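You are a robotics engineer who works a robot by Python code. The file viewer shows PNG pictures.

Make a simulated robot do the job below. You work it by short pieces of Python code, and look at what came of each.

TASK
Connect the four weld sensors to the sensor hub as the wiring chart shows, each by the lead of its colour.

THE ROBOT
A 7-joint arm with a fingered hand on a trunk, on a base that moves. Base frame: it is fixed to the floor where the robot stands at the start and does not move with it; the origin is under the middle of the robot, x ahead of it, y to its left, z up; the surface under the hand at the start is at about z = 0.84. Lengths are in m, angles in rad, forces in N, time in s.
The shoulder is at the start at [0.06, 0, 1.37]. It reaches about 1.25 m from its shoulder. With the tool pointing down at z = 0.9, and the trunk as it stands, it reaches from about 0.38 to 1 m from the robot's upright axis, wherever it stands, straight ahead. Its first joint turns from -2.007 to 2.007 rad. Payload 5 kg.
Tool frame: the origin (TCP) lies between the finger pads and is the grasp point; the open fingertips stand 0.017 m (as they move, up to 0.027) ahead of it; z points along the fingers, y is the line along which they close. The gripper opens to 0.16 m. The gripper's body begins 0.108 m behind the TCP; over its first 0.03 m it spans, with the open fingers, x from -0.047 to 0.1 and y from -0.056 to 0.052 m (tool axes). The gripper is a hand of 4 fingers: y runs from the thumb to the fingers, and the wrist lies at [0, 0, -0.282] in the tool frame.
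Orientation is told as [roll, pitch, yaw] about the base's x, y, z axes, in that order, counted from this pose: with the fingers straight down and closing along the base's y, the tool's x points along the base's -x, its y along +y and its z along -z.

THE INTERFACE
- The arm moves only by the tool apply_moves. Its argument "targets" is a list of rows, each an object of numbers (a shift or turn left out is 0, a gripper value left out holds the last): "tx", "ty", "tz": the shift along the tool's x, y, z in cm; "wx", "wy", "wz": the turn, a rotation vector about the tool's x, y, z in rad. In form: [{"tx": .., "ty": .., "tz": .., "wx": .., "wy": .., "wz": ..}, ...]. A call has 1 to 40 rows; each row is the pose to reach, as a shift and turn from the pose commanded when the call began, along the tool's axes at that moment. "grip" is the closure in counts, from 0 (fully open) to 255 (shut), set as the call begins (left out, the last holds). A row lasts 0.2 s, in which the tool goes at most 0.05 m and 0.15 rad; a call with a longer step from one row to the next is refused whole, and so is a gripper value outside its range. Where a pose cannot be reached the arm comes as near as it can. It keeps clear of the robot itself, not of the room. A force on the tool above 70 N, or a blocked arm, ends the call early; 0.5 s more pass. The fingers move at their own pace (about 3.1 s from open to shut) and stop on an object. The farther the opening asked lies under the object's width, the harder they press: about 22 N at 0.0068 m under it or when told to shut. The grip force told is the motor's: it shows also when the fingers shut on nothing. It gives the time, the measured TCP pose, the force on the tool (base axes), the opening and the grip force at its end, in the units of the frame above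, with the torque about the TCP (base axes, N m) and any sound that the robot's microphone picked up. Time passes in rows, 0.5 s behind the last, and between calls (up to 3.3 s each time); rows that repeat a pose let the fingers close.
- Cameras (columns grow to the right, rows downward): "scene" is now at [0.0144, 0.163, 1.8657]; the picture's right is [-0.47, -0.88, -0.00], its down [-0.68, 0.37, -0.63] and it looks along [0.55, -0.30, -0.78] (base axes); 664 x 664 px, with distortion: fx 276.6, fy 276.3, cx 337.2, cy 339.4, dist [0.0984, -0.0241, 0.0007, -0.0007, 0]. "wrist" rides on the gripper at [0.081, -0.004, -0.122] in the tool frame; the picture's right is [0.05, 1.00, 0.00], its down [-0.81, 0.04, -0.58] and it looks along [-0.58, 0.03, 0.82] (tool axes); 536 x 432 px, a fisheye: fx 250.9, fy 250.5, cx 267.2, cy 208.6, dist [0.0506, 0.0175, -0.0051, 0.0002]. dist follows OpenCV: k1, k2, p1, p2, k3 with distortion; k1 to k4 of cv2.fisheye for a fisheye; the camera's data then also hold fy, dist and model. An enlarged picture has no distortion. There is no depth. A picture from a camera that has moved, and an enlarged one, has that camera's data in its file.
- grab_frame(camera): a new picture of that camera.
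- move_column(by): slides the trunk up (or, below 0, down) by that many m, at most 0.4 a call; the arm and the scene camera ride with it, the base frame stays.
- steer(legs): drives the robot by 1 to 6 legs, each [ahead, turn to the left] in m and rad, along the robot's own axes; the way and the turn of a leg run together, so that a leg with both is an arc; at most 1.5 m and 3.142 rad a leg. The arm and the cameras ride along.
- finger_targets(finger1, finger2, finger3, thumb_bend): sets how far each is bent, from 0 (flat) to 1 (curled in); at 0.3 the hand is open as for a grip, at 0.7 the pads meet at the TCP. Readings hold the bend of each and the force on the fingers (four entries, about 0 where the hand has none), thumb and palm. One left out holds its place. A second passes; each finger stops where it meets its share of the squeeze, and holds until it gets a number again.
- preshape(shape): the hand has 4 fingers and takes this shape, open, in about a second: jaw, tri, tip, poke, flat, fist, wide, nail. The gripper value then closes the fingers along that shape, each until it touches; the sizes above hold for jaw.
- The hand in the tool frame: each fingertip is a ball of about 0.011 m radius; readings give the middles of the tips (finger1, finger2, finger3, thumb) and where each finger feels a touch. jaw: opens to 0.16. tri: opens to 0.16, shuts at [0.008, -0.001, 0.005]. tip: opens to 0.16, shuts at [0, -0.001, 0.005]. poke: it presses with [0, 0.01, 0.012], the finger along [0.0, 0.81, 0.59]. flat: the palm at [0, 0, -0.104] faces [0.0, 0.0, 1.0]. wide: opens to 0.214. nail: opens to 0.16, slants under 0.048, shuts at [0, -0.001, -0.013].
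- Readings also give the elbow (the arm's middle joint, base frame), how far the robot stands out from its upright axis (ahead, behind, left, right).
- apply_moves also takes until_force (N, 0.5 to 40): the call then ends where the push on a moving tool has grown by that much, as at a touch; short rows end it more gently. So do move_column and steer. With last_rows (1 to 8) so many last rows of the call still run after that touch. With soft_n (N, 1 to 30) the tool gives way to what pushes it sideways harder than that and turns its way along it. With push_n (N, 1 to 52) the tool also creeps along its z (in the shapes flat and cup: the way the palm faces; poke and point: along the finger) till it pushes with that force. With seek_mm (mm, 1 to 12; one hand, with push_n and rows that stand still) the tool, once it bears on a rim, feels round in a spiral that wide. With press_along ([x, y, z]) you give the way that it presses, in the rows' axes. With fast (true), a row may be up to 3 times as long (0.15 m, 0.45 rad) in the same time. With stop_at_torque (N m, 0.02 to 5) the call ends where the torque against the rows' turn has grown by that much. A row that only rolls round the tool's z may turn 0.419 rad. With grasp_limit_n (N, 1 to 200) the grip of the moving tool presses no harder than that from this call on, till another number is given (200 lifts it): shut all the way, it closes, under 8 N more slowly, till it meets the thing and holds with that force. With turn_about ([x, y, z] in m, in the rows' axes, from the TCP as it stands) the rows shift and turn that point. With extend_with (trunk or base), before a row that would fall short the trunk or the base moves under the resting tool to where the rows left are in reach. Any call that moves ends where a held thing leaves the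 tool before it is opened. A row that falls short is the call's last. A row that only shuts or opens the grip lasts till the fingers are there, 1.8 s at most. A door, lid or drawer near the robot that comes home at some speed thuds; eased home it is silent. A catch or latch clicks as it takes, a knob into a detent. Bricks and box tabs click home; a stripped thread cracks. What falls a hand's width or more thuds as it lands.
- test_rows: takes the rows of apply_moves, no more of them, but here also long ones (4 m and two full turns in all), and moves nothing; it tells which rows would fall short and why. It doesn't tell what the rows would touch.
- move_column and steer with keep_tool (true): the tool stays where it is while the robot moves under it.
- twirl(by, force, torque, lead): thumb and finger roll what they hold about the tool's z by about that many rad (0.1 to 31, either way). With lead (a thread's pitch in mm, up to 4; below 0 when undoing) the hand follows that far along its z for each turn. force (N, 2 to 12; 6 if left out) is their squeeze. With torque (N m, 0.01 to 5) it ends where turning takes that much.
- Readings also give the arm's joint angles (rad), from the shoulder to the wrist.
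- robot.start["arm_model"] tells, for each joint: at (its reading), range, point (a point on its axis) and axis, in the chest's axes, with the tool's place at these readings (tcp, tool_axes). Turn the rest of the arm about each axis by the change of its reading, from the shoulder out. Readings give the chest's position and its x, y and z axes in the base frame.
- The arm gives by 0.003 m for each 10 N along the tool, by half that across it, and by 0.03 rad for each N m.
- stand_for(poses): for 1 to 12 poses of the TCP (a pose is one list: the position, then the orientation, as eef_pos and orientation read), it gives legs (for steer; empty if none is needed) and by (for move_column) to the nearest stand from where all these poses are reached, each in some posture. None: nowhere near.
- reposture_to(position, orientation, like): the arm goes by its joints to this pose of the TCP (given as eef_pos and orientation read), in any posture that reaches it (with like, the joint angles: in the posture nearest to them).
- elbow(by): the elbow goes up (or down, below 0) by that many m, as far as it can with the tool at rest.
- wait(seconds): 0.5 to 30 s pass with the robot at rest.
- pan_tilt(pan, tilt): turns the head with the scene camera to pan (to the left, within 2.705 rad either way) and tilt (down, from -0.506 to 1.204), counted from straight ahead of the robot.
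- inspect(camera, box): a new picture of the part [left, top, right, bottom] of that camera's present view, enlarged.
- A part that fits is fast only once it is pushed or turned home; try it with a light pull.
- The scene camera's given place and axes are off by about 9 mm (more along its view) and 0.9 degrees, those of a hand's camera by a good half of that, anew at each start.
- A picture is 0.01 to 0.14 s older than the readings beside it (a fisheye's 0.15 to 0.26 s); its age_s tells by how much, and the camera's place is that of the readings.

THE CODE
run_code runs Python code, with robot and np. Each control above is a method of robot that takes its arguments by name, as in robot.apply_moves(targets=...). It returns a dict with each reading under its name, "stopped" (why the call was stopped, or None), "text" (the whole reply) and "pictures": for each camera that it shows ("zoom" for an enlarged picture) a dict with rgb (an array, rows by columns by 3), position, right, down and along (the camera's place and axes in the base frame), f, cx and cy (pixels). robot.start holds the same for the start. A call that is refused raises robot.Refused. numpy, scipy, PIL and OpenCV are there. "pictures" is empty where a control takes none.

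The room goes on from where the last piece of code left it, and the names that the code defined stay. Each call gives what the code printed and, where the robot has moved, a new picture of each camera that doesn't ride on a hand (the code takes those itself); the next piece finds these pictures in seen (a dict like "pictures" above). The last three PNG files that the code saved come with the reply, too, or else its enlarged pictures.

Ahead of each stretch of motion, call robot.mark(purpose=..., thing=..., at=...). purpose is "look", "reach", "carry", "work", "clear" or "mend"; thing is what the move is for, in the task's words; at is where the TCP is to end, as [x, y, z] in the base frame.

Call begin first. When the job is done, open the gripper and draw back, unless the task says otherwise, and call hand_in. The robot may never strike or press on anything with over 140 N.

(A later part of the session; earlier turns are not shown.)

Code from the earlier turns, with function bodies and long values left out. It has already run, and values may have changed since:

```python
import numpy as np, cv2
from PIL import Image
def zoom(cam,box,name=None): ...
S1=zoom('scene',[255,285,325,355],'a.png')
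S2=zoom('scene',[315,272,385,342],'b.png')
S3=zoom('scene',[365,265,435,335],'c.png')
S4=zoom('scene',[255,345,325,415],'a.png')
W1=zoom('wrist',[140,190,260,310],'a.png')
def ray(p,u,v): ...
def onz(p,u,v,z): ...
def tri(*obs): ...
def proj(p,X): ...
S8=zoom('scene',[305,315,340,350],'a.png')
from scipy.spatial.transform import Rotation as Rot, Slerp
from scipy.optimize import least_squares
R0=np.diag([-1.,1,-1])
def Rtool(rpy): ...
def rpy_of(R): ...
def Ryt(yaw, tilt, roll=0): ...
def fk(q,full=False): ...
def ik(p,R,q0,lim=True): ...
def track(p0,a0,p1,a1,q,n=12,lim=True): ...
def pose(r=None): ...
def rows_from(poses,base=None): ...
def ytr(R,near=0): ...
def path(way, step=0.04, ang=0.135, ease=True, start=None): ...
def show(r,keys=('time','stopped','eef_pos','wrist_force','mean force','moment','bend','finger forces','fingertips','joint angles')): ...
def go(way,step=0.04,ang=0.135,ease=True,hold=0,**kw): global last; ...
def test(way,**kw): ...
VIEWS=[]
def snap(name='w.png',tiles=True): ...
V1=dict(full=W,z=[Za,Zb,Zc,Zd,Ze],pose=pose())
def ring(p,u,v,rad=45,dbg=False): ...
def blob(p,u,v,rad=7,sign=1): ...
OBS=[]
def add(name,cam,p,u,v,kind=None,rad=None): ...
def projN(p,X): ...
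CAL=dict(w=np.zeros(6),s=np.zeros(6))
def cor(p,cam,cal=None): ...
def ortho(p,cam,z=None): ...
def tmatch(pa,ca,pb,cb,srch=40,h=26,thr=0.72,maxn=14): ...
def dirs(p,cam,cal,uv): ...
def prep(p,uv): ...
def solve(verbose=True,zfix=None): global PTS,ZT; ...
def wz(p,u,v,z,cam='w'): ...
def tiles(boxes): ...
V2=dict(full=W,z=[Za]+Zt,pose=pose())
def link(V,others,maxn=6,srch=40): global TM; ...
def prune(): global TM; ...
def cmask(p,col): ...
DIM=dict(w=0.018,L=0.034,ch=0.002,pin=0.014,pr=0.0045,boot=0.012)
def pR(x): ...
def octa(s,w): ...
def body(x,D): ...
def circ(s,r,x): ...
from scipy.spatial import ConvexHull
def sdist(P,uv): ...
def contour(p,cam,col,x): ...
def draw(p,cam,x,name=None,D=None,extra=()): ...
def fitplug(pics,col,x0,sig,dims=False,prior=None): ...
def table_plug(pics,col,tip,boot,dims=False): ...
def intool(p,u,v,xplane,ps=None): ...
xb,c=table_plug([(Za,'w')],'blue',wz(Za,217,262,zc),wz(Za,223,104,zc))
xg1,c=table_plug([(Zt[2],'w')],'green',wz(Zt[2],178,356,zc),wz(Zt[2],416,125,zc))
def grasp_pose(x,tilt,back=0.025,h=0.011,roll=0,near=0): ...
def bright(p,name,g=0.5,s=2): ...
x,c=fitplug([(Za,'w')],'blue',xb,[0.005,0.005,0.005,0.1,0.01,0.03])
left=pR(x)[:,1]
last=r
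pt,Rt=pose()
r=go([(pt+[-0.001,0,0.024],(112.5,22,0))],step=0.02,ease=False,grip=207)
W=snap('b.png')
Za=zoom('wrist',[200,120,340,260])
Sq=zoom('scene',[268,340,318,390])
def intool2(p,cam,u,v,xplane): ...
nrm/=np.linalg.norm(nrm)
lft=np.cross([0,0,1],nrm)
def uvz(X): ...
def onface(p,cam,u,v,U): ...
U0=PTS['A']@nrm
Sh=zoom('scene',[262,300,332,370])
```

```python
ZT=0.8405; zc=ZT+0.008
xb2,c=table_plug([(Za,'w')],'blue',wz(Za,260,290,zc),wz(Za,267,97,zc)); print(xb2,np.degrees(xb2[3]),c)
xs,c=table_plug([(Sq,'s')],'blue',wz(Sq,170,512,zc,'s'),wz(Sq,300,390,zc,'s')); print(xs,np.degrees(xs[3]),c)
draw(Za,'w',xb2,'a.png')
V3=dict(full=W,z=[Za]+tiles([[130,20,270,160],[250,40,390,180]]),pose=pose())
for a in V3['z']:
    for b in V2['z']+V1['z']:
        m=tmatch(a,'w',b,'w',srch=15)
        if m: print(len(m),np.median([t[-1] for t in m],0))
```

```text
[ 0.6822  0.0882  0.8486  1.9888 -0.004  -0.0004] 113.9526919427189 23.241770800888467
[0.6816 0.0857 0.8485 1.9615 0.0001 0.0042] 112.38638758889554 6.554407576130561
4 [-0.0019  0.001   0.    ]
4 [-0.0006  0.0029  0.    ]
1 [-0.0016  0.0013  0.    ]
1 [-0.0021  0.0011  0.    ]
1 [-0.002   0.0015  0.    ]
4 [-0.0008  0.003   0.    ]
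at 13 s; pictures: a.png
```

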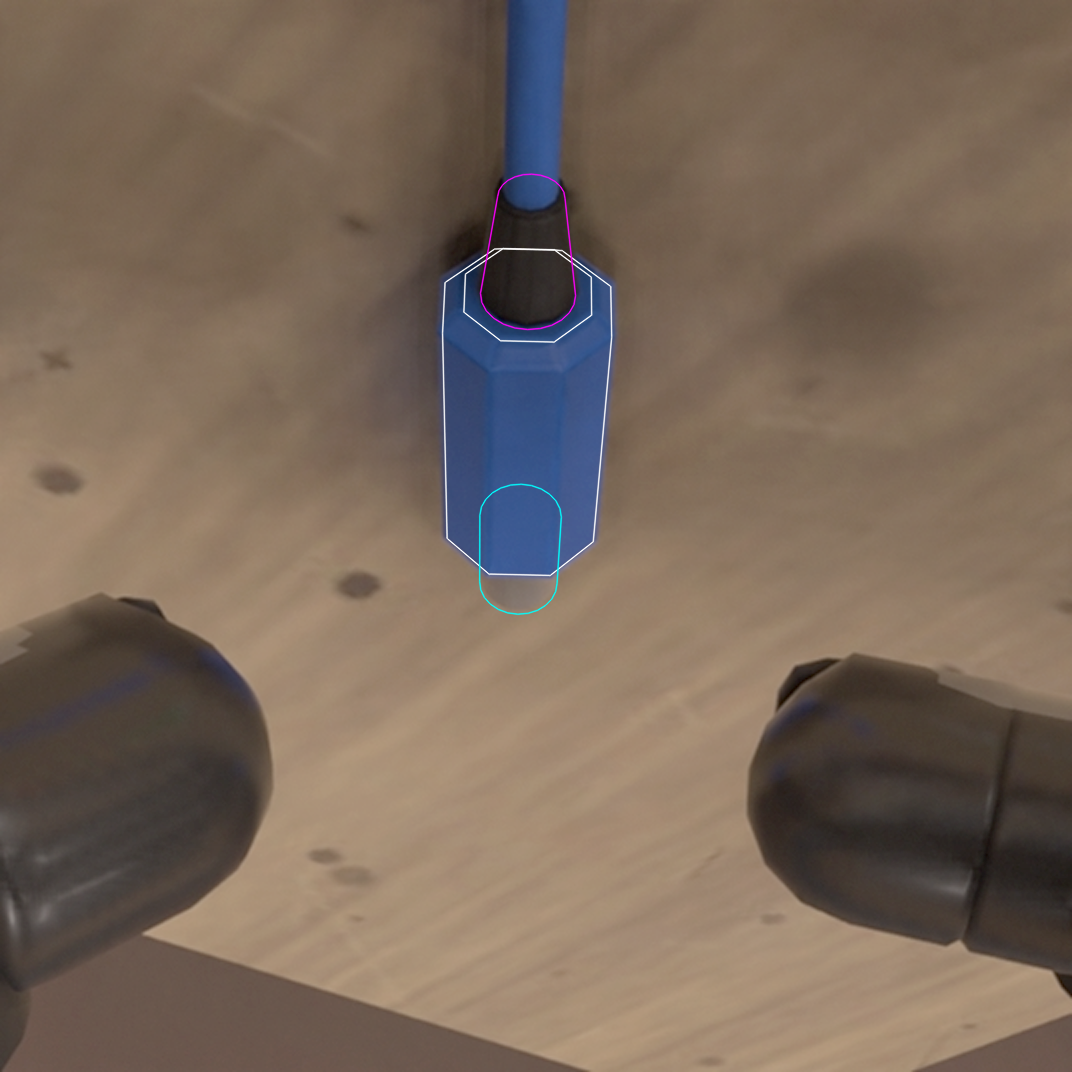

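```python
PINCH=np.array([0,-0.0005,-0.0135])
xb2[:2]=[0.6814,0.0884]; xb2[3]=np.radians(113.4)
p,a=grasp_pose(xb2,0,back=0.021,h=0.014,roll=2,near=113); print(p,a)
robot.mark(purpose='reach',thing='blue lead, near plug',at=[float(v) for v in p])
r=go([(p+[0,0,0.025],(a[0],8,1.5)),(p+[0,0,0.005],a)],step=0.015,ang=0.11)
r=go([(p+[0,0,-0.005],a)],step=0.0012,ease=False,until_force=1.5); print(r.get('touch'))
W=snap('b.png'); Za=zoom('wrist',[200,130,340,270]); bright(Za,'a.png',0.5)
```

```text
[0.6888 0.0687 0.841 ] (np.float64(113.4), 0, 2)
time=15.0; eef_pos=[0.6902, 0.0701, 0.845]; wrist_force=[0.3, -0.7, 0.4]; moment=[-0.03, -0.01, 0.0]; bend=[0.01, 0.67, 0.01, 0.53]; finger forces=[0.0, 0.1, 0.0, 0.1, 0.0, 0.0]; fingertips=[[0.0295, 0.1257, -0.0146], [0.0004, 0.026, -0.0122], [-0.0296, 0.125, -0.015], [-0.0002, -0.0282, -0.0133]]; joint angles=[0.48, 1.349, 0.794, 1.737, -1.395, 0.805, -2.466] ytr [113.39   0.06   1.78]
time=17.0; stopped=stopped in row 8: the force on the tool changed by as much as was asked; the commanded pose now lies on the row's line, as far along as the tool got; eef_pos=[0.6889, 0.069, 0.8391]; wrist_force=[0.4, 0.9, 0.5]; moment=[0.02, -0.05, -0.01]; bend=[0.01, 0.67, 0.01, 0.53]; finger forces=[0.0, 0.0, 0.1, 0.0, 0.9, 0.0]; fingertips=[[0.0295, 0.1257, -0.0146], [0.0004, 0.026, -0.0122], [-0.0296, 0.125, -0.015], [-0.0002, -0.0282, -0.0133]]; joint angles=[0.482, 1.365, 0.796, 1.731, -1.412, 0.817, -2.459] ytr [113.49  -0.29   2.23]
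[None, None, None, [0.0, -0.028, -0.0011]]
at 17 s; pictures: scene, b.png, a.png
```

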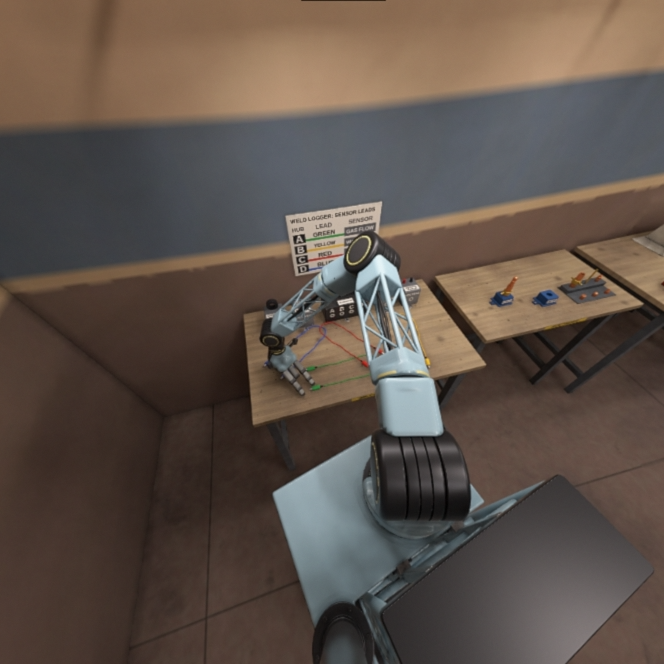

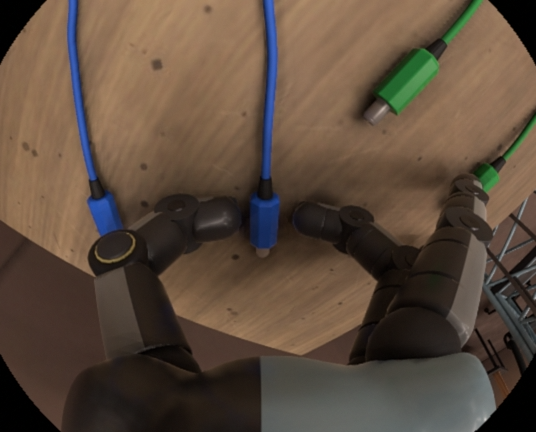

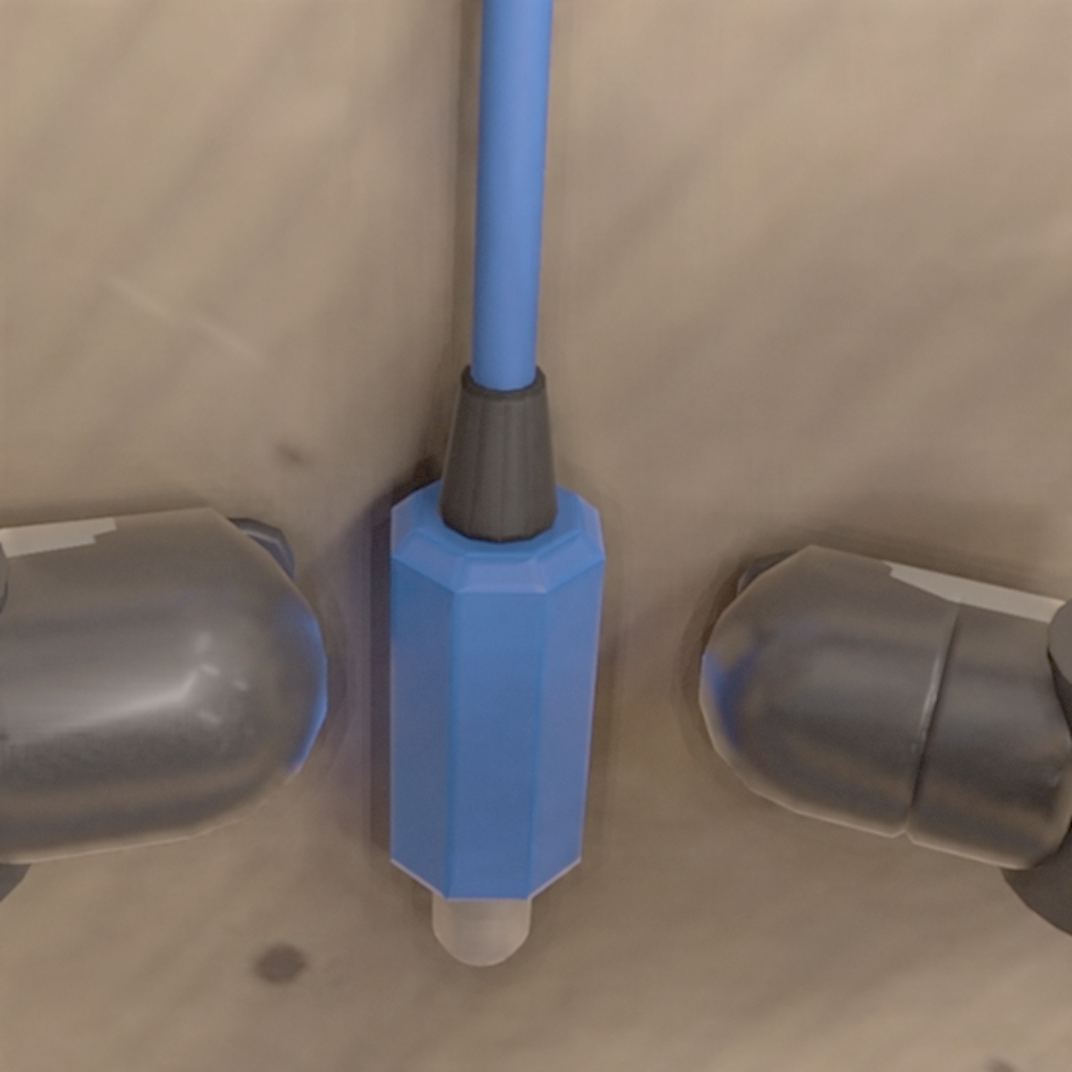

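```python
pt,Rt=pose(); left=pR(xb2)[:,1]
r=go([(pt-left*0.001,(113.4,0,0.5))],ease=False,hold=4,grip=255,push_n=3,grasp_limit_n=12); print(r['text'])
Za=zoom('wrist',[200,130,340,270]); bright(Za,'a.png',0.5)
```

```text
time=18.5; eef_pos=[0.689, 0.0705, 0.8384]; wrist_force=[-1.5, -0.5, 0.6]; mean force=[-0.27, -0.24, 0.61]; moment=[-0.1, 0.17, 0.03]; bend=[0.07, 0.73, 0.07, 0.57]; finger forces=[0.9, 8.8, 0.8, 0.1, 8.8, 0.0]; fingertips=[[0.0296, 0.1183, -0.0089], [-0.0001, 0.0152, -0.0126], [-0.029, 0.1184, -0.0089], [0.0003, -0.0201, -0.0142]]; joint angles=[0.49, 1.363, 0.794, 1.744, -1.435, 0.787, -2.443] ytr [113.39   0.17   0.8 ]
time: 18.5
eef_pos: [0.689, 0.0705, 0.8384]
orientation: [0.014, -0.003, 1.979]
wrist_force: [-1.5, -0.5, 0.6]
mean force: [-0.27, -0.24, 0.61]
moment: [-0.1, 0.17, 0.03]
grip_width: 0.0124
finger_force: 11.9
shape: nail
bend: [0.07, 0.73, 0.07, 0.57]
finger forces: [0.9, 8.8, 0.8, 0.1, 8.8, 0.0]
fingertips: [[0.0296, 0.1183, -0.0089], [-0.0001, 0.0152, -0.0126], [-0.029, 0.1184, -0.0089], [0.0003, -0.0201, -0.0142]]
touch: [[0.0301, 0.1181, -0.0004], [-0.0004, 0.0072, -0.0131], [-0.0292, 0.1179, 0.0004], [0.0004, -0.009, -0.0144]]
joint angles: [0.49, 1.363, 0.794, 1.744, -1.435, 0.787, -2.443]
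elbow: [0.5105, -0.2075, 1.4446]
joints allow a turn about the tool's z of: [6.283, -0.524]
trunk travel left (down, up): [-0.727, 0.263]
robot x, y, heading: [0.0025, -0.0008, 0.0]
stands out: [0.777, 0.31, 0.35, 0.35]
chest position: [0.0007, 0.0003, 1.3721]
chest axes: [[1.0, 0.0, -0.0001], [0.0, 1.0, 0.0], [0.0001, 0.0, 1.0]]
head pan, tilt: [-0.494, 0.89]
at 18 s; pictures: scene, a.png
```

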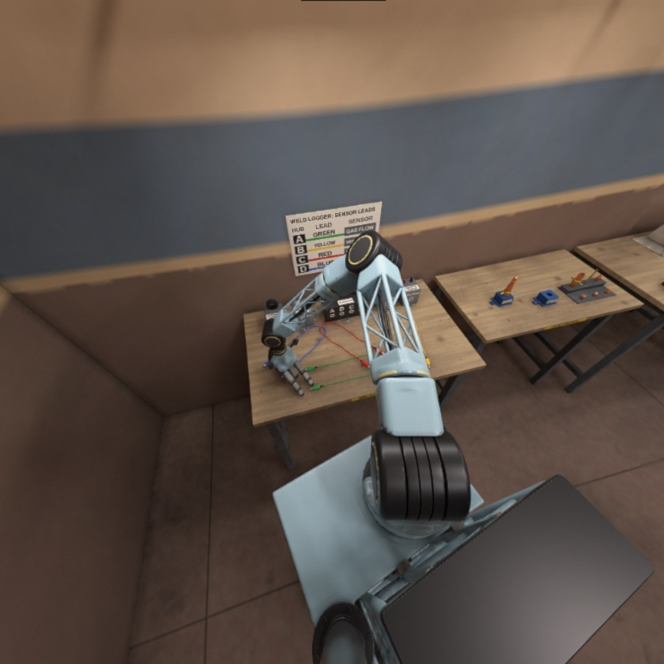

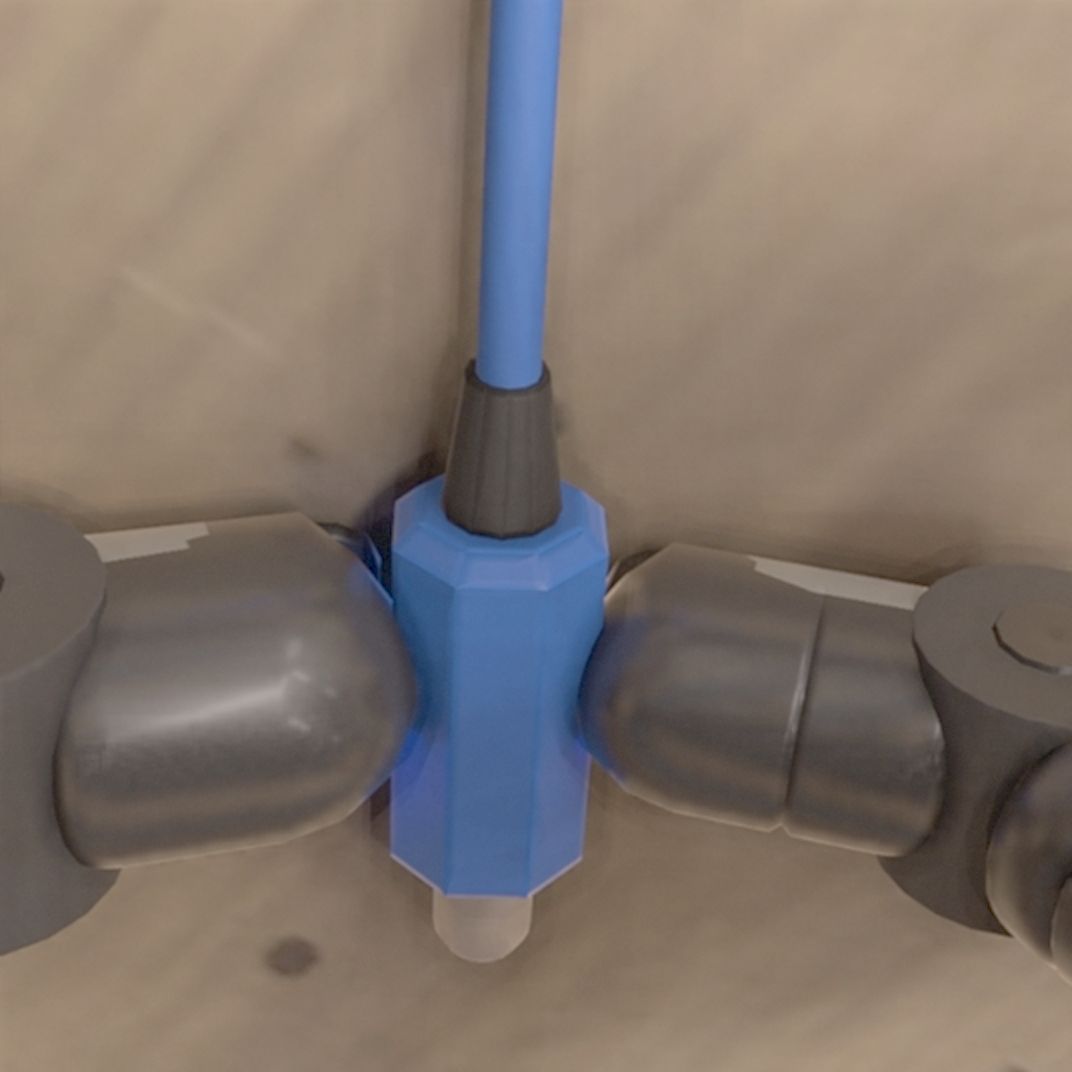

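```python
SOCK={k:PTS[k].copy() for k in ('A','B','C','D','cur','gas')}
SOCK['wire']=0.9076*nrm+0.0828*lft+[0,0,0.8868]; SOCK['volt']=0.9076*nrm-0.4826*lft+[0,0,0.8868]
YF=float(np.degrees(np.arctan2(nrm[1],nrm[0]))); UP=np.array([0,0,1.])
SH=np.array([-0.021,-0.001,-0.0095])
def ins_pose(s,gap,roll,sh=None,tilt=0,yaw=None):
    a=(YF if yaw is None else yaw,tilt,roll); return SOCK[s]-nrm*gap-Ryt(*a)@(SH if sh is None else sh),a
p,a=ins_pose('cur',0.032,8)
pt,Rt=pose()
robot.mark(purpose='carry',thing='blue plug to the current sensor',at=[float(v) for v in ins_pose('cur',0,8)[0]])
way=[(pt+[0,0,0.02],(112,0,1)),(pt*0.55+p*0.45+[-0.02,0,0.04],(55,0,4)),(p-nrm*0.025+[0,0,0.008],(YF+6,0,8)),(p,a)]
test(way)
r=go(way,hold=1,grasp_limit_n=200); print(r['text'])
W=snap('b.png'); Za=zoom('wrist',[200,160,330,290]); bright(Za,'a.png',0.6)
Sq=zoom('scene',[255,300,305,350]); bright(Sq,'c.png',0.7,1.5)
```

```text
19 every row is in reach
fingertips at the last pose, as now bent (base frame): [[0.879, 0.144, 0.904], [0.885, 0.037, 0.894], [0.937, 0.13, 0.905], [0.878, 0.003, 0.891]]
time=22.9; eef_pos=[0.883, 0.0257, 0.8782]; wrist_force=[-0.3, -0.1, -0.6]; moment=[-0.03, -0.03, 0.03]; bend=[0.24, 0.73, 0.24, 0.57]; finger forces=[0.0, 18.8, 0.0, 0.0, 18.9, 0.0]; fingertips=[[0.0302, 0.0984, 0.0023], [-0.0002, 0.0138, -0.0124], [-0.0302, 0.0977, 0.0054], [0.0, -0.0199, -0.0146]]; joint angles=[0.398, 1.401, 0.73, 1.199, -0.859, 0.806, -0.925] ytr [-12.49   0.41   8.08]
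time: 22.9
eef_pos: [0.883, 0.0257, 0.8782]
orientation: [0.141, -0.007, -0.219]
wrist_force: [-0.3, -0.1, -0.6]
moment: [-0.03, -0.03, 0.03]
grip_width: 0.0103
finger_force: 22.7
shape: nail
bend: [0.24, 0.73, 0.24, 0.57]
finger forces: [0.0, 18.8, 0.0, 0.0, 18.9, 0.0]
fingertips: [[0.0302, 0.0984, 0.0023], [-0.0002, 0.0138, -0.0124], [-0.0302, 0.0977, 0.0054], [0.0, -0.0199, -0.0146]]
touch: [-, [-0.0006, 0.0074, -0.0124], -, [0.0002, -0.0104, -0.0129]]
joint angles: [0.398, 1.401, 0.73, 1.199, -0.859, 0.806, -0.925]
elbow: [0.5294, -0.1667, 1.4253]
joints allow a turn about the tool's z of: [4.887, -2.094]
trunk travel left (down, up): [-0.727, 0.263]
robot x, y, heading: [0.0025, -0.0008, 0.0]
stands out: [0.948, 0.31, 0.35, 0.35]
chest position: [0.0003, -0.0009, 1.3746]
chest axes: [[1.0, 0.0, -0.0001], [0.0, 1.0, -0.0001], [0.0001, 0.0001, 1.0]]
head pan, tilt: [-0.494, 0.888]
at 23 s; pictures: scene, b.png, a.png, c.png
```

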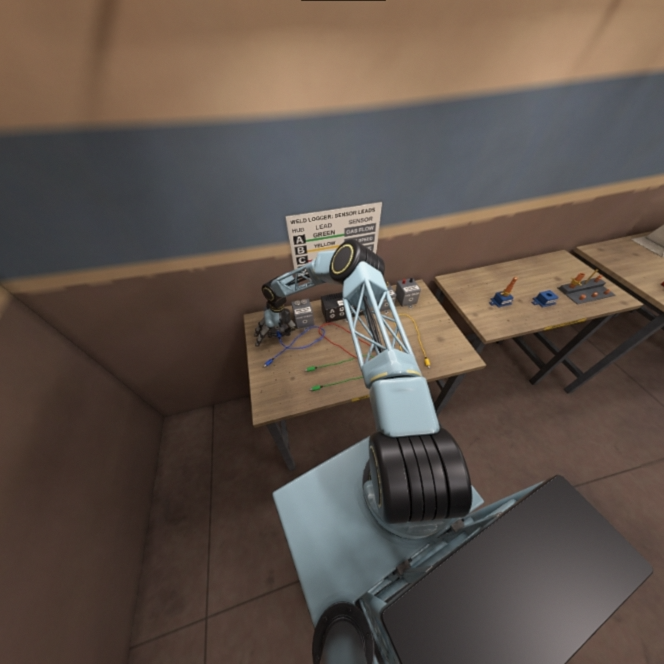

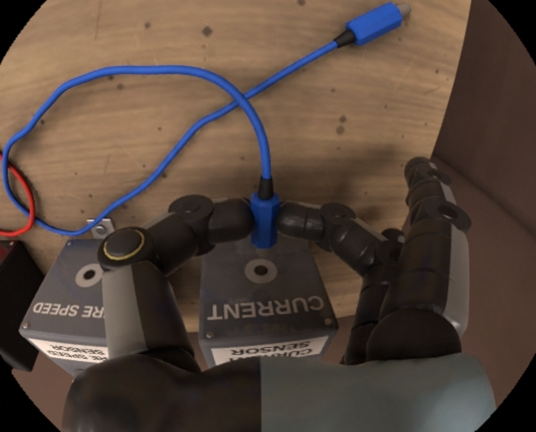

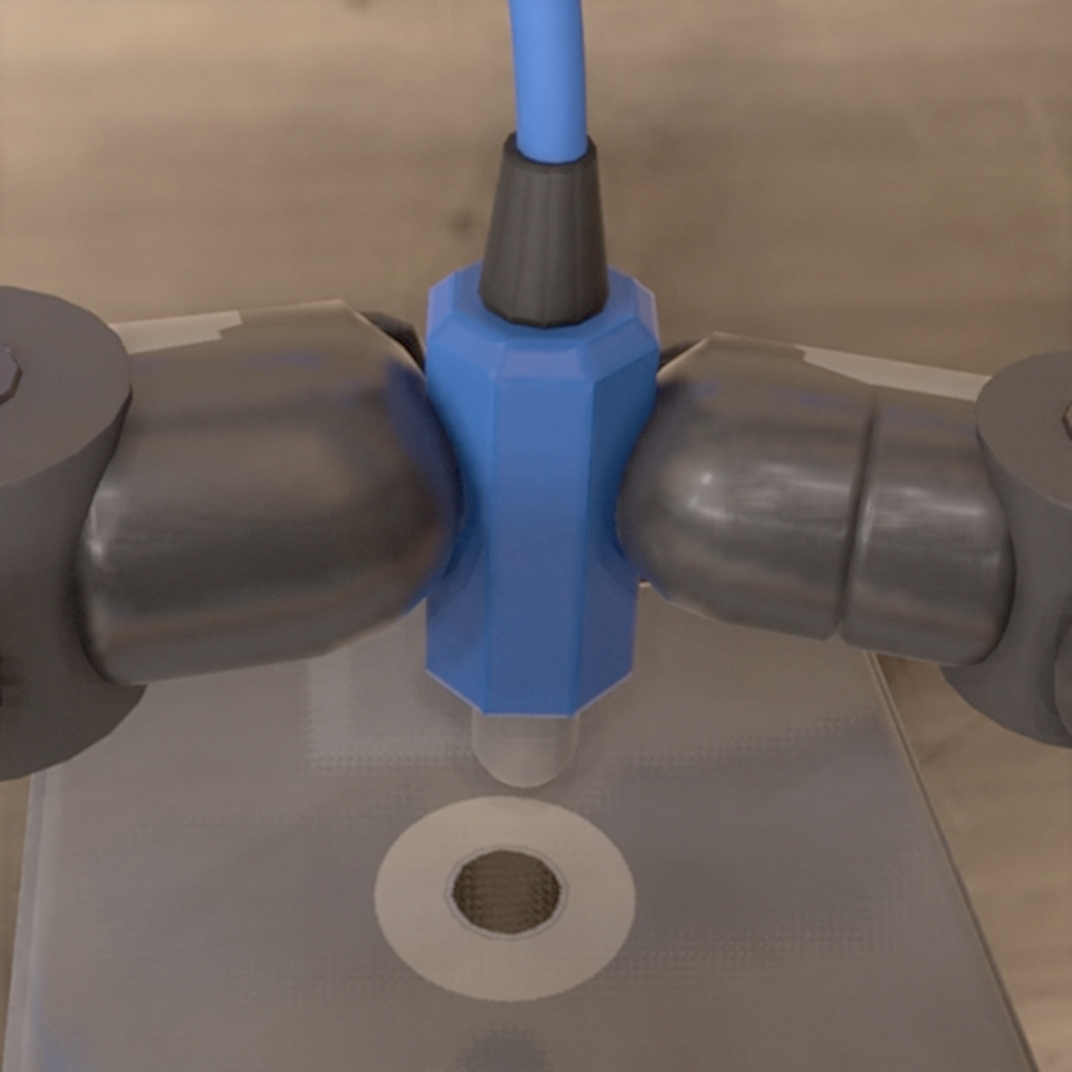

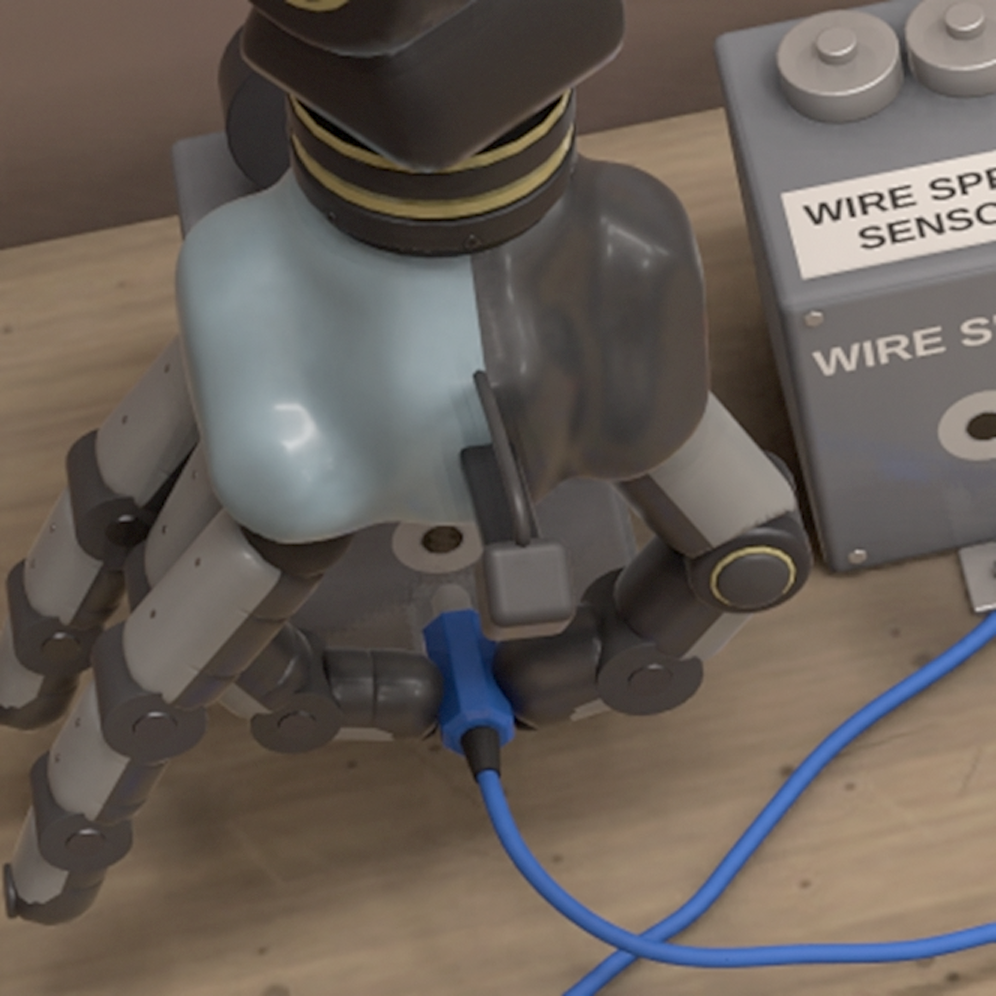

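```python
Zw=zoom('wrist',[40,225,150,335]); Zcur=zoom('wrist',[190,235,350,395])
Zt=tiles([[90,0,230,140],[200,0,340,140],[290,30,430,170]])
V4=dict(full=W,z=Zt,pose=pose()); VIEWS.append(V4)
add('cur','w',Za,253,447,'ring',80); 
uv=projN(cor(Zw,'w'),SOCK['wire']); print(uv); add('wire','w',Zw,*uv,'ring',75)
link(V4,[(b,'w') for b in V2['z']+V1['z']]+[(b,'s') for b in (S1,S4,S8)],srch=15)
solve(zfix=(0.8397,0.0004))
for k in ('A','B','C','D','cur','wire','gas'): print(k,uvz(PTS[k]))
Image.fromarray(Zw['rgb']).save('a.png')
```

```text
[252.  448.8] [102.2 130. ] [252.9 445.6] [41.6 53.6]
[309.0278 212.5529]
[300.9 216. ] [ 65.3 132.7] [302.5 213.2] [26.6 54.6]
w 1 [0.0013 0.0019 0.    ]
s 1 [0.0009 0.0004 0.    ]
w 2 [0.0013 0.0018 0.    ]
s 1 [ 0.0015 -0.      0.    ]
s 2 [0.0009 0.0002 0.    ]
w [ 0.0008 -0.0057 -0.0108 -0.0014  0.0016  0.0047] sd [0.0004 0.0005 0.0005 0.0014 0.0011 0.0012]
s [ 0.0019  0.0004 -0.0212  0.0011 -0.0104  0.0082]
table 0.8398077215030377 0.0004149524489622661 med res 6.207296005618475e-05 max 0.0010111908950018152
stops [[ 0.0001  0.0001  0.     -0.0008  0.0007  0.0004]
 [ 0.0001  0.0001 -0.0002 -0.0007  0.0005  0.    ]
 [-0.0002 -0.0001 -0.0001  0.0021 -0.0016 -0.0025]
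 [ 0.0001 -0.0002  0.0001  0.0003  0.0001  0.0004]
 [-0.     -0.0001  0.0001  0.0001 -0.      0.0003]]
A [ 0.8716 -0.2567  0.8851] [0.0002 0.     0.0001]
B [ 0.8607 -0.3053  0.885 ] [0.0002 0.0001 0.0001]
C [ 0.8495 -0.354   0.885 ] [0.0001 0.     0.    ]
D [ 0.8384 -0.4028  0.8851] [0.0002 0.0001 0.0001]
cur [0.9325 0.0114 0.8855] [0.0003 0.0001 0.0002]
gBL [ 0.8155 -0.5033  0.8484] [0.0002 0.     0.0001]
gas [ 0.807  -0.5392  0.8855] [0.0004 0.0002 0.0003]
hBL [ 0.8772 -0.2303  0.8489] [0.0002 0.     0.0001]
hBR [ 0.8316 -0.4289  0.8474] [0.0007 0.0009 0.001 ]
hTL [ 0.8775 -0.23    0.9343] [0.0003 0.0001 0.0002]
hTR [ 0.8321 -0.4291  0.9342] [0.0001 0.0001 0.0001]
wire [ 0.902  -0.1197  0.8863] [0.0003 0.0001]
A [ 0.9068 -0.0572  0.8851]
B [ 0.9069 -0.1071  0.885 ]
C [ 0.9069 -0.1571  0.885 ]
D [ 0.9068 -0.2071  0.8851]
cur [0.9068 0.2176 0.8855]
wire [0.9061 0.0831 0.8863]
gas [ 0.9064 -0.347   0.8855]
at 23 s; pictures: a.png
```

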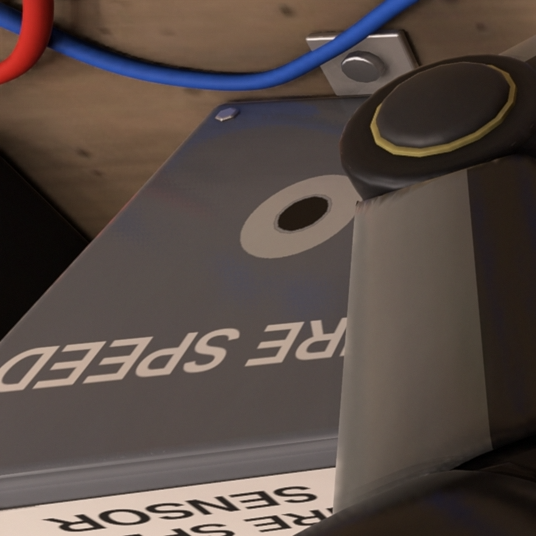

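```python
OBS[-2]=('cur','w',Za,253.0,445.4); OBS[-1]=('wire','w',Zw,302.7,212.8)
solve(False,zfix=(0.8397,0.0004)); print(CAL,ZT)
for k in ('A','B','C','D','cur','wire','gas'): SOCK[k]=PTS[k].copy(); print(k,uvz(PTS[k]))
U0=np.mean([SOCK[k]@nrm for k in ('A','B','C','D','cur')]); SOCK['volt']=U0*nrm-0.4822*lft+[0,0,0.8851]
def x_from_tool(sh,ps=None,Rrel=np.eye(3)):
    pt,Rt=ps or pose(); Rp=Rt@R0@Rrel; e=Rot.from_matrix(Rp).as_euler('ZYX'); return np.r_[pt+Rt@sh,e[0],-e[1],e[2]]
def in_hand(x,ps=None):
    pt,Rt=ps or pose(); return Rt.T@(x[:3]-pt),np.degrees(Rot.from_matrix((Rt@R0).T@pR(x)).as_euler('ZYX'))*[1,-1,1]
def held(pics,col,sh=None,back=None):
    pt,Rt=pose(); sh=SH if sh is None else sh; x0=x_from_tool(sh)
    def prior(x,D):
        c=Rt.T@(x[:3]+pR(x)@[sh[0],0,0]-pt); return [c[0]/0.001,(c[2]-sh[2])/0.001]
    x,c=fitplug(pics,col,x0,[0.01,0.01,0.01,0.2,0.2,0.3],prior=prior)
    print('plug',x[:3],np.degrees(x[3:]),'cost',round(c,1),'in hand',*in_hand(x)); return x
xh=held([(Za,'w')],'blue')
def rings(s,X=None):
    X=SOCK[s] if X is None else X; a=np.linspace(0,2*np.pi,32,endpoint=False)
    return [(X+rr*(np.outer(np.cos(a),lft)+np.outer(np.sin(a),UP)),(255,255,0)) for rr in (0.005,0.012)]
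draw(Za,'w',xh,'a.png',extra=rings('cur')); draw(Sq,'s',xh,'b.png',extra=rings('cur'))
tip=xh[:3]+pR(xh)[:,0]*DIM['pin']; print('tip-socket',uvz(tip)-uvz(SOCK['cur']),'by this picture',uvz(tip)-uvz(onface(Za,'w',253,445.4,U0)))
```

```text
{'w': array([ 0.0008, -0.0055, -0.0109, -0.0013,  0.0017,  0.0045]), 's': array([ 0.002 ,  0.0003, -0.0215,  0.001 , -0.0105,  0.0081])} 0.8397873069775816
A [ 0.9068 -0.0572  0.8851]
B [ 0.9069 -0.107   0.885 ]
C [ 0.9069 -0.1571  0.885 ]
D [ 0.9069 -0.2071  0.885 ]
cur [0.9069 0.2179 0.8852]
wire [0.9062 0.0831 0.8858]
gas [ 0.9064 -0.3471  0.8855]
plug [0.9007 0.0192 0.8868] [-11.5721  -2.9305   7.8276] cost 51.2 in hand [-0.0187 -0.0013 -0.0088] [ 0.4976 -3.4355 -0.2577]
tip-socket [-0.0189  0.0006  0.0009] by this picture [-0.0189  0.0006  0.0008]
at 23 s; pictures: a.png, b.png
```

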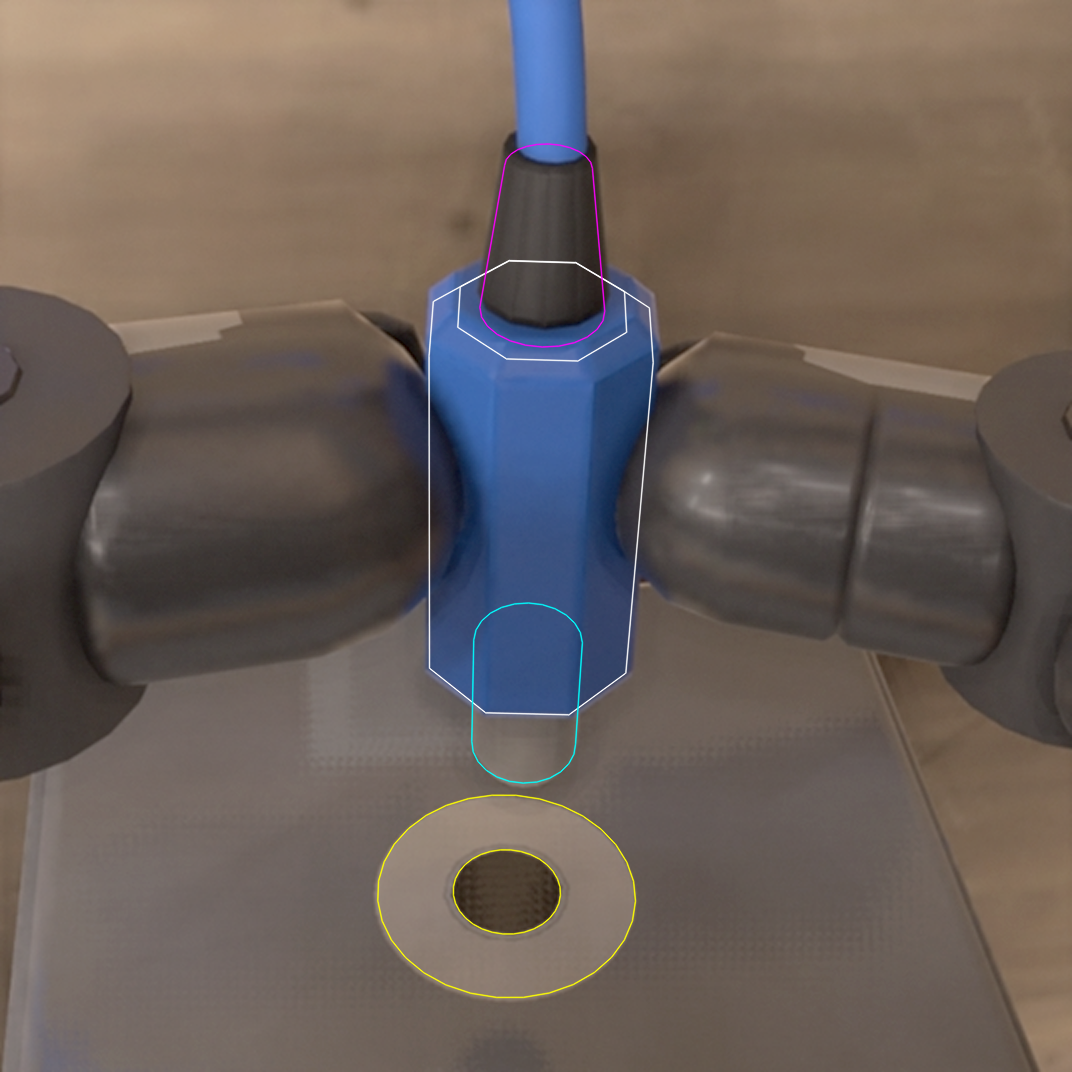

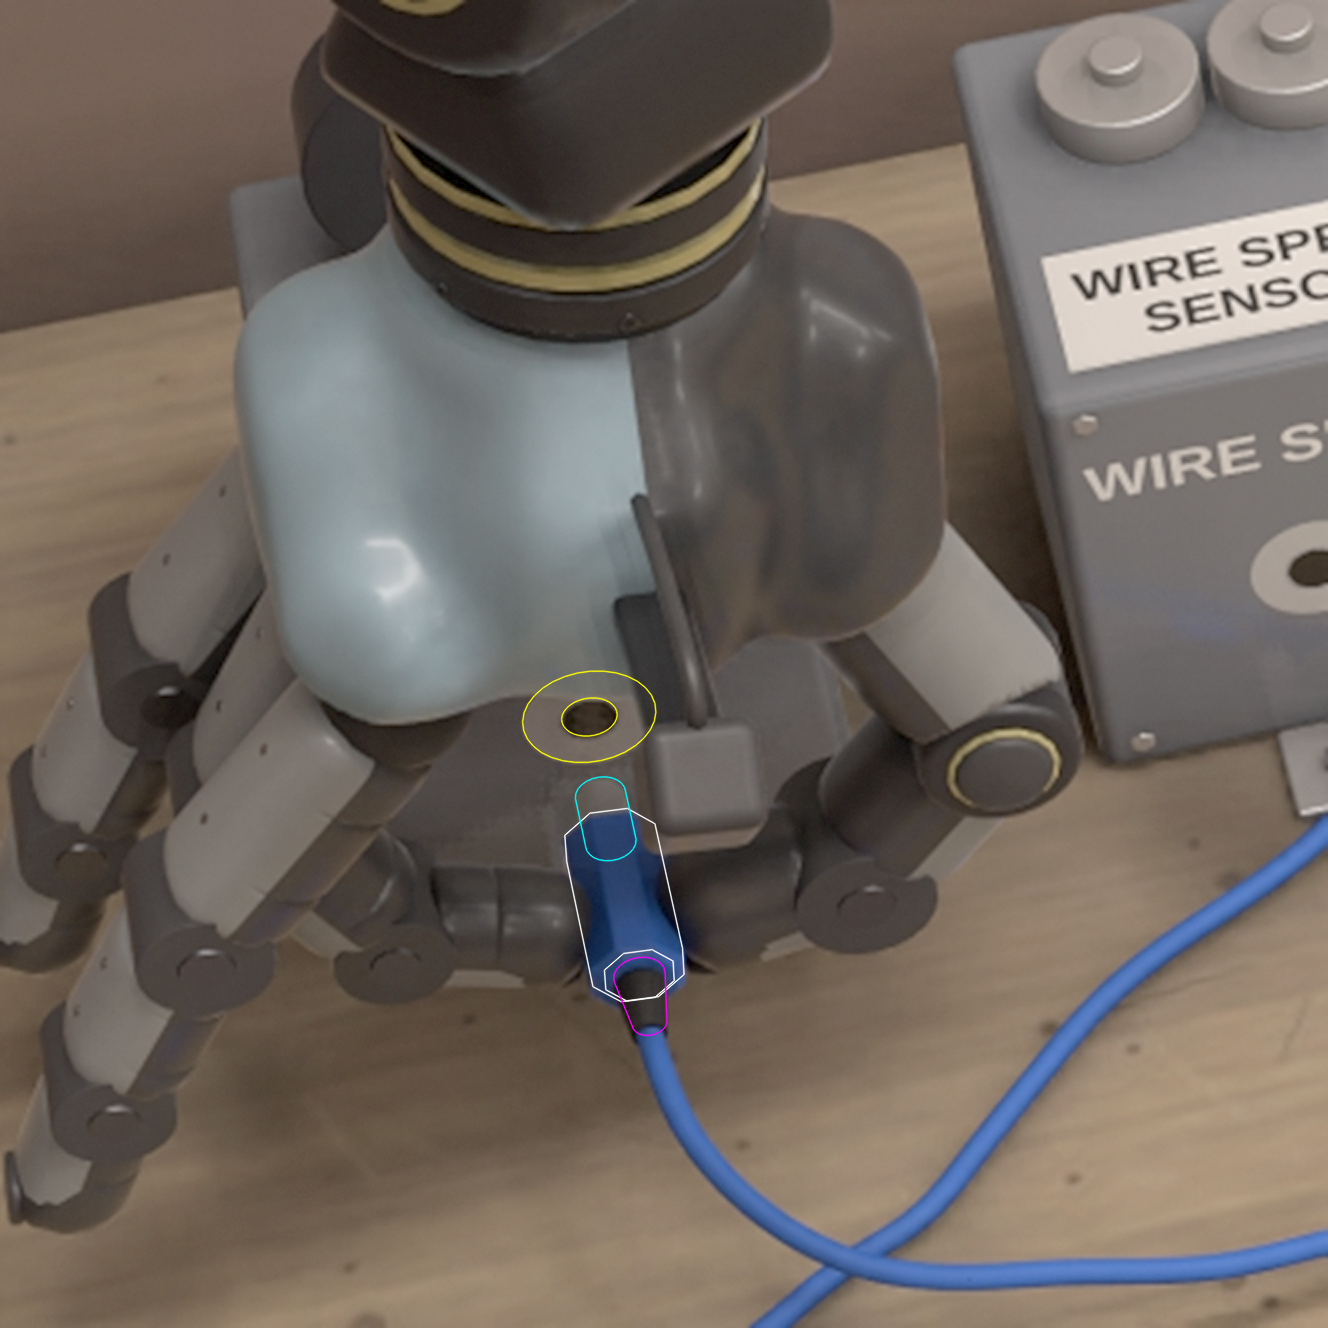

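```python
from scipy.ndimage import map_coordinates
DIM.update(br0=0.0045,br1=0.003)
def finger_caps():
    pt,Rt=pose(); ft=np.array(last['fingertips'])
    return [(pt+Rt@ft[1],pt+Rt@(ft[1]+[0,0.03,-0.006]),0.0122),(pt+Rt@ft[3],pt+Rt@(ft[3]+[0,-0.03,-0.008]),0.0145)]
def samples(x,D,q):
    # model points on outline edges (plug frame), with a tangent
    R=pR(x); cam=R.T@(q['position']-x[:3]); out=[]
    V=np.vstack([octa(0,D['w']),octa(-D['L']+D['ch'],D['w']),octa(-D['L'],D['w']-2*D['ch'])]); uv=projN(q,V@R.T+x[:3]); h=ConvexHull(uv).vertices
    for i,j in zip(h,np.roll(h,-1)):
        n=max(2,int(np.linalg.norm(V[i]-V[j])/0.0012))
        for t in (np.arange(n)+0.5)/n*0.8+0.1: out.append((0,i,j,t))
    a0=np.arctan2(cam[2],cam[1])
    if cam[0]<-D['L']:
        for t in np.linspace(-1.0,1.0,12): out.append((1,0,0,a0+t))
    for sgn in (-1,1):
        for t in np.linspace(0.15,0.85,7): out.append((2,sgn,a0,t))
    for t in (-1.25,-1.05,1.05,1.25): out.append((3,0,0,a0+np.pi+t))
    return out
def spts(S,x,D,eps=0):
    V=np.vstack([octa(0,D['w']),octa(-D['L']+D['ch'],D['w']),octa(-D['L'],D['w']-2*D['ch'])]); P=[]
    for k,i,j,t in S:
        t=t+eps
        if k==0: P.append(V[i]*(1-t)+V[j]*t)
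        elif k==1: P.append([-D['L'],D['br0']*np.cos(t),D['br0']*np.sin(t)])
        elif k==2:
            rr=D['br0']*(1-t)+D['br1']*t; a=j+i*np.pi/2*1.05; P.append([-D['L']-t*D['boot'],rr*np.cos(a),rr*np.sin(a)])
        else: P.append([-D['L']-D['boot'],D['br1']*np.cos(t),D['br1']*np.sin(t)])
    return np.array(P)@pR(x).T+x[:3]
def edgefit(pics,x0,sig,prior=None,caps=(),free=(),name=None,rng=(0.0022,0.0013,0.0008,0.0006)):
    x0=np.array(x0,float); z=np.r_[x0,[DIM[k] for k in free]]
    un=lambda z:(z[:6],dict(DIM,**dict(zip(free,z[6:]))))
    for rg in rng:
        x,D=un(z); M=[]
        for p,cam in pics:
            q=cor(p,cam); sc=q['f']/((x[:3]-q['position'])@q['along']); S=samples(x,D,q)
            uv=projN(q,spts(S,x,D)); tg=projN(q,spts(S,x,D,0.01))-uv; tg/=np.linalg.norm(tg,axis=1)[:,None]; nr=np.stack([-tg[:,1],tg[:,0]],1)
            ok=np.ones(len(S),bool); k=np.array([s[0] for s in S])
            hb=projN(q,np.vstack([circ(-D['L'],D['br0'],x),circ(-D['L']-D['boot'],D['br1'],x)])); ok&=~((k==0)&(sdist(uv,hb)<0.0008*sc))
            for a,b,rr in caps:
                for t in np.linspace(0,1,6):
                    c=a*(1-t)+b*t; ok&=np.linalg.norm(uv-projN(q,c),axis=1)>rr*q['f']/((c-q['position'])@q['along'])
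            im=cv2.GaussianBlur(np.sqrt(p['rgb'].astype(np.float32)),(0,0),0.8); ts=np.arange(-rg*sc-1.5,rg*sc+1.51,0.25); tgt=uv.copy()
            for i in range(len(S)):
                if not ok[i]: continue
                pp=uv[i]+ts[:,None,None]*nr[i]+np.array([-1.,0,1])[None,:,None]*tg[i]
                if pp.min()<1 or pp.max()>im.shape[0]-2: ok[i]=False; continue
                col=np.stack([map_coordinates(im[...,c],[pp[...,1],pp[...,0]],order=1).mean(1) for c in range(3)],1)
                gr=np.linalg.norm(np.gradient(col,axis=0),axis=1); j=np.argmax(gr)
                if j in (0,len(ts)-1) or gr[j]<0.06: ok[i]=False
                tgt[i]=uv[i]+ts[j]*nr[i]
            M.append((q,[s for s,o in zip(S,ok) if o],tgt[ok],nr[ok],sc,1 if cam=='w' else 0.4))
        def f(z):
            x,D=un(z); res=[]
            for q,S,tgt,nr,sc,wt in M:
                d=((projN(q,spts(S,x,D))-tgt)*nr).sum(1)/sc/0.00012; c=rg/0.0005
                res.append(wt*0.6*np.sign(d)*c*np.sqrt(np.log1p((d/c)**2)+1e-12))
            res.append((x-x0)/np.array(sig)); res.append((z[6:]-[DIM[k] for k in free])/0.001)
            if prior: res.append(prior(x,D))
            return np.concatenate(res)
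        s=least_squares(f,z,x_scale=np.r_[[0.001]*3,[0.03]*3,[0.001]*len(free)]); z=s.x
    sd=np.sqrt(np.diag(np.linalg.inv(s.jac.T@s.jac)))
    if name:
        x,D=un(z); im=draw(pics[0][0],pics[0][1],x,None,D)
        for u,v in M[0][2]: cv2.circle(im,(int(round(u*2+0.5)),int(round(v*2+0.5))),2,(255,128,0),-1)
        Image.fromarray(im).save(name)
    return z,sd,2*s.cost,[len(m[1]) for m in M]
onT=lambda x,D:[(x[2]-ZT-D['w']/2)/0.0003]
fr=('w','L','ch','br0','br1','boot')
for pic,col,x0,nm in ((V3['z'][0],'blue',xb2,'a.png'),(V2['z'][0],'blue',xb,None),(V2['z'][3],'green',xg1,'b.png')):
    x1,c=fitplug([(pic,'w')],col,x0,[0.02,0.02,0.01,0.3,0.01,0.03],prior=onT)
    z,sd,c,n=edgefit([(pic,'w')],x1,[0.01,0.01,0.01,0.2,0.003,0.02],onT,free=fr,name=nm); print(z,c,n)
z,sd,c,n=edgefit([(Za,'w')],x_from_tool(SH),[0.003,0.003,0.003,0.2,0.2,0.2],caps=finger_caps(),name='c.png'); print(z,sd,c,n,in_hand(z))
```

```text
[ 0.6824  0.0865  0.8481  1.9893 -0.0052  0.0028  0.0166  0.0339  0.002   0.0046  0.0028  0.0115] 21.57262389948239 [115]
[ 0.6843  0.0926  0.8481  1.9657 -0.0034 -0.0028  0.0167  0.0338  0.002   0.0047  0.003   0.0119] 19.933167642710476 [114]
[ 0.6634 -0.02    0.8481  1.3602 -0.0058 -0.014   0.0166  0.034   0.0018  0.0047  0.0031  0.0123] 13.841680041658499 [101]
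[ 0.8972  0.0194  0.8904 -0.2053 -0.0348  0.1255] [0.0004 0.0001 0.0004 0.0032 0.0072 0.0278] 15.185268208760007 [64] (array([-0.0153, -0.0014, -0.0124]), array([ 0.4434, -2.4818, -0.8882]))
at 23 s; pictures: a.png, b.png, c.png
```

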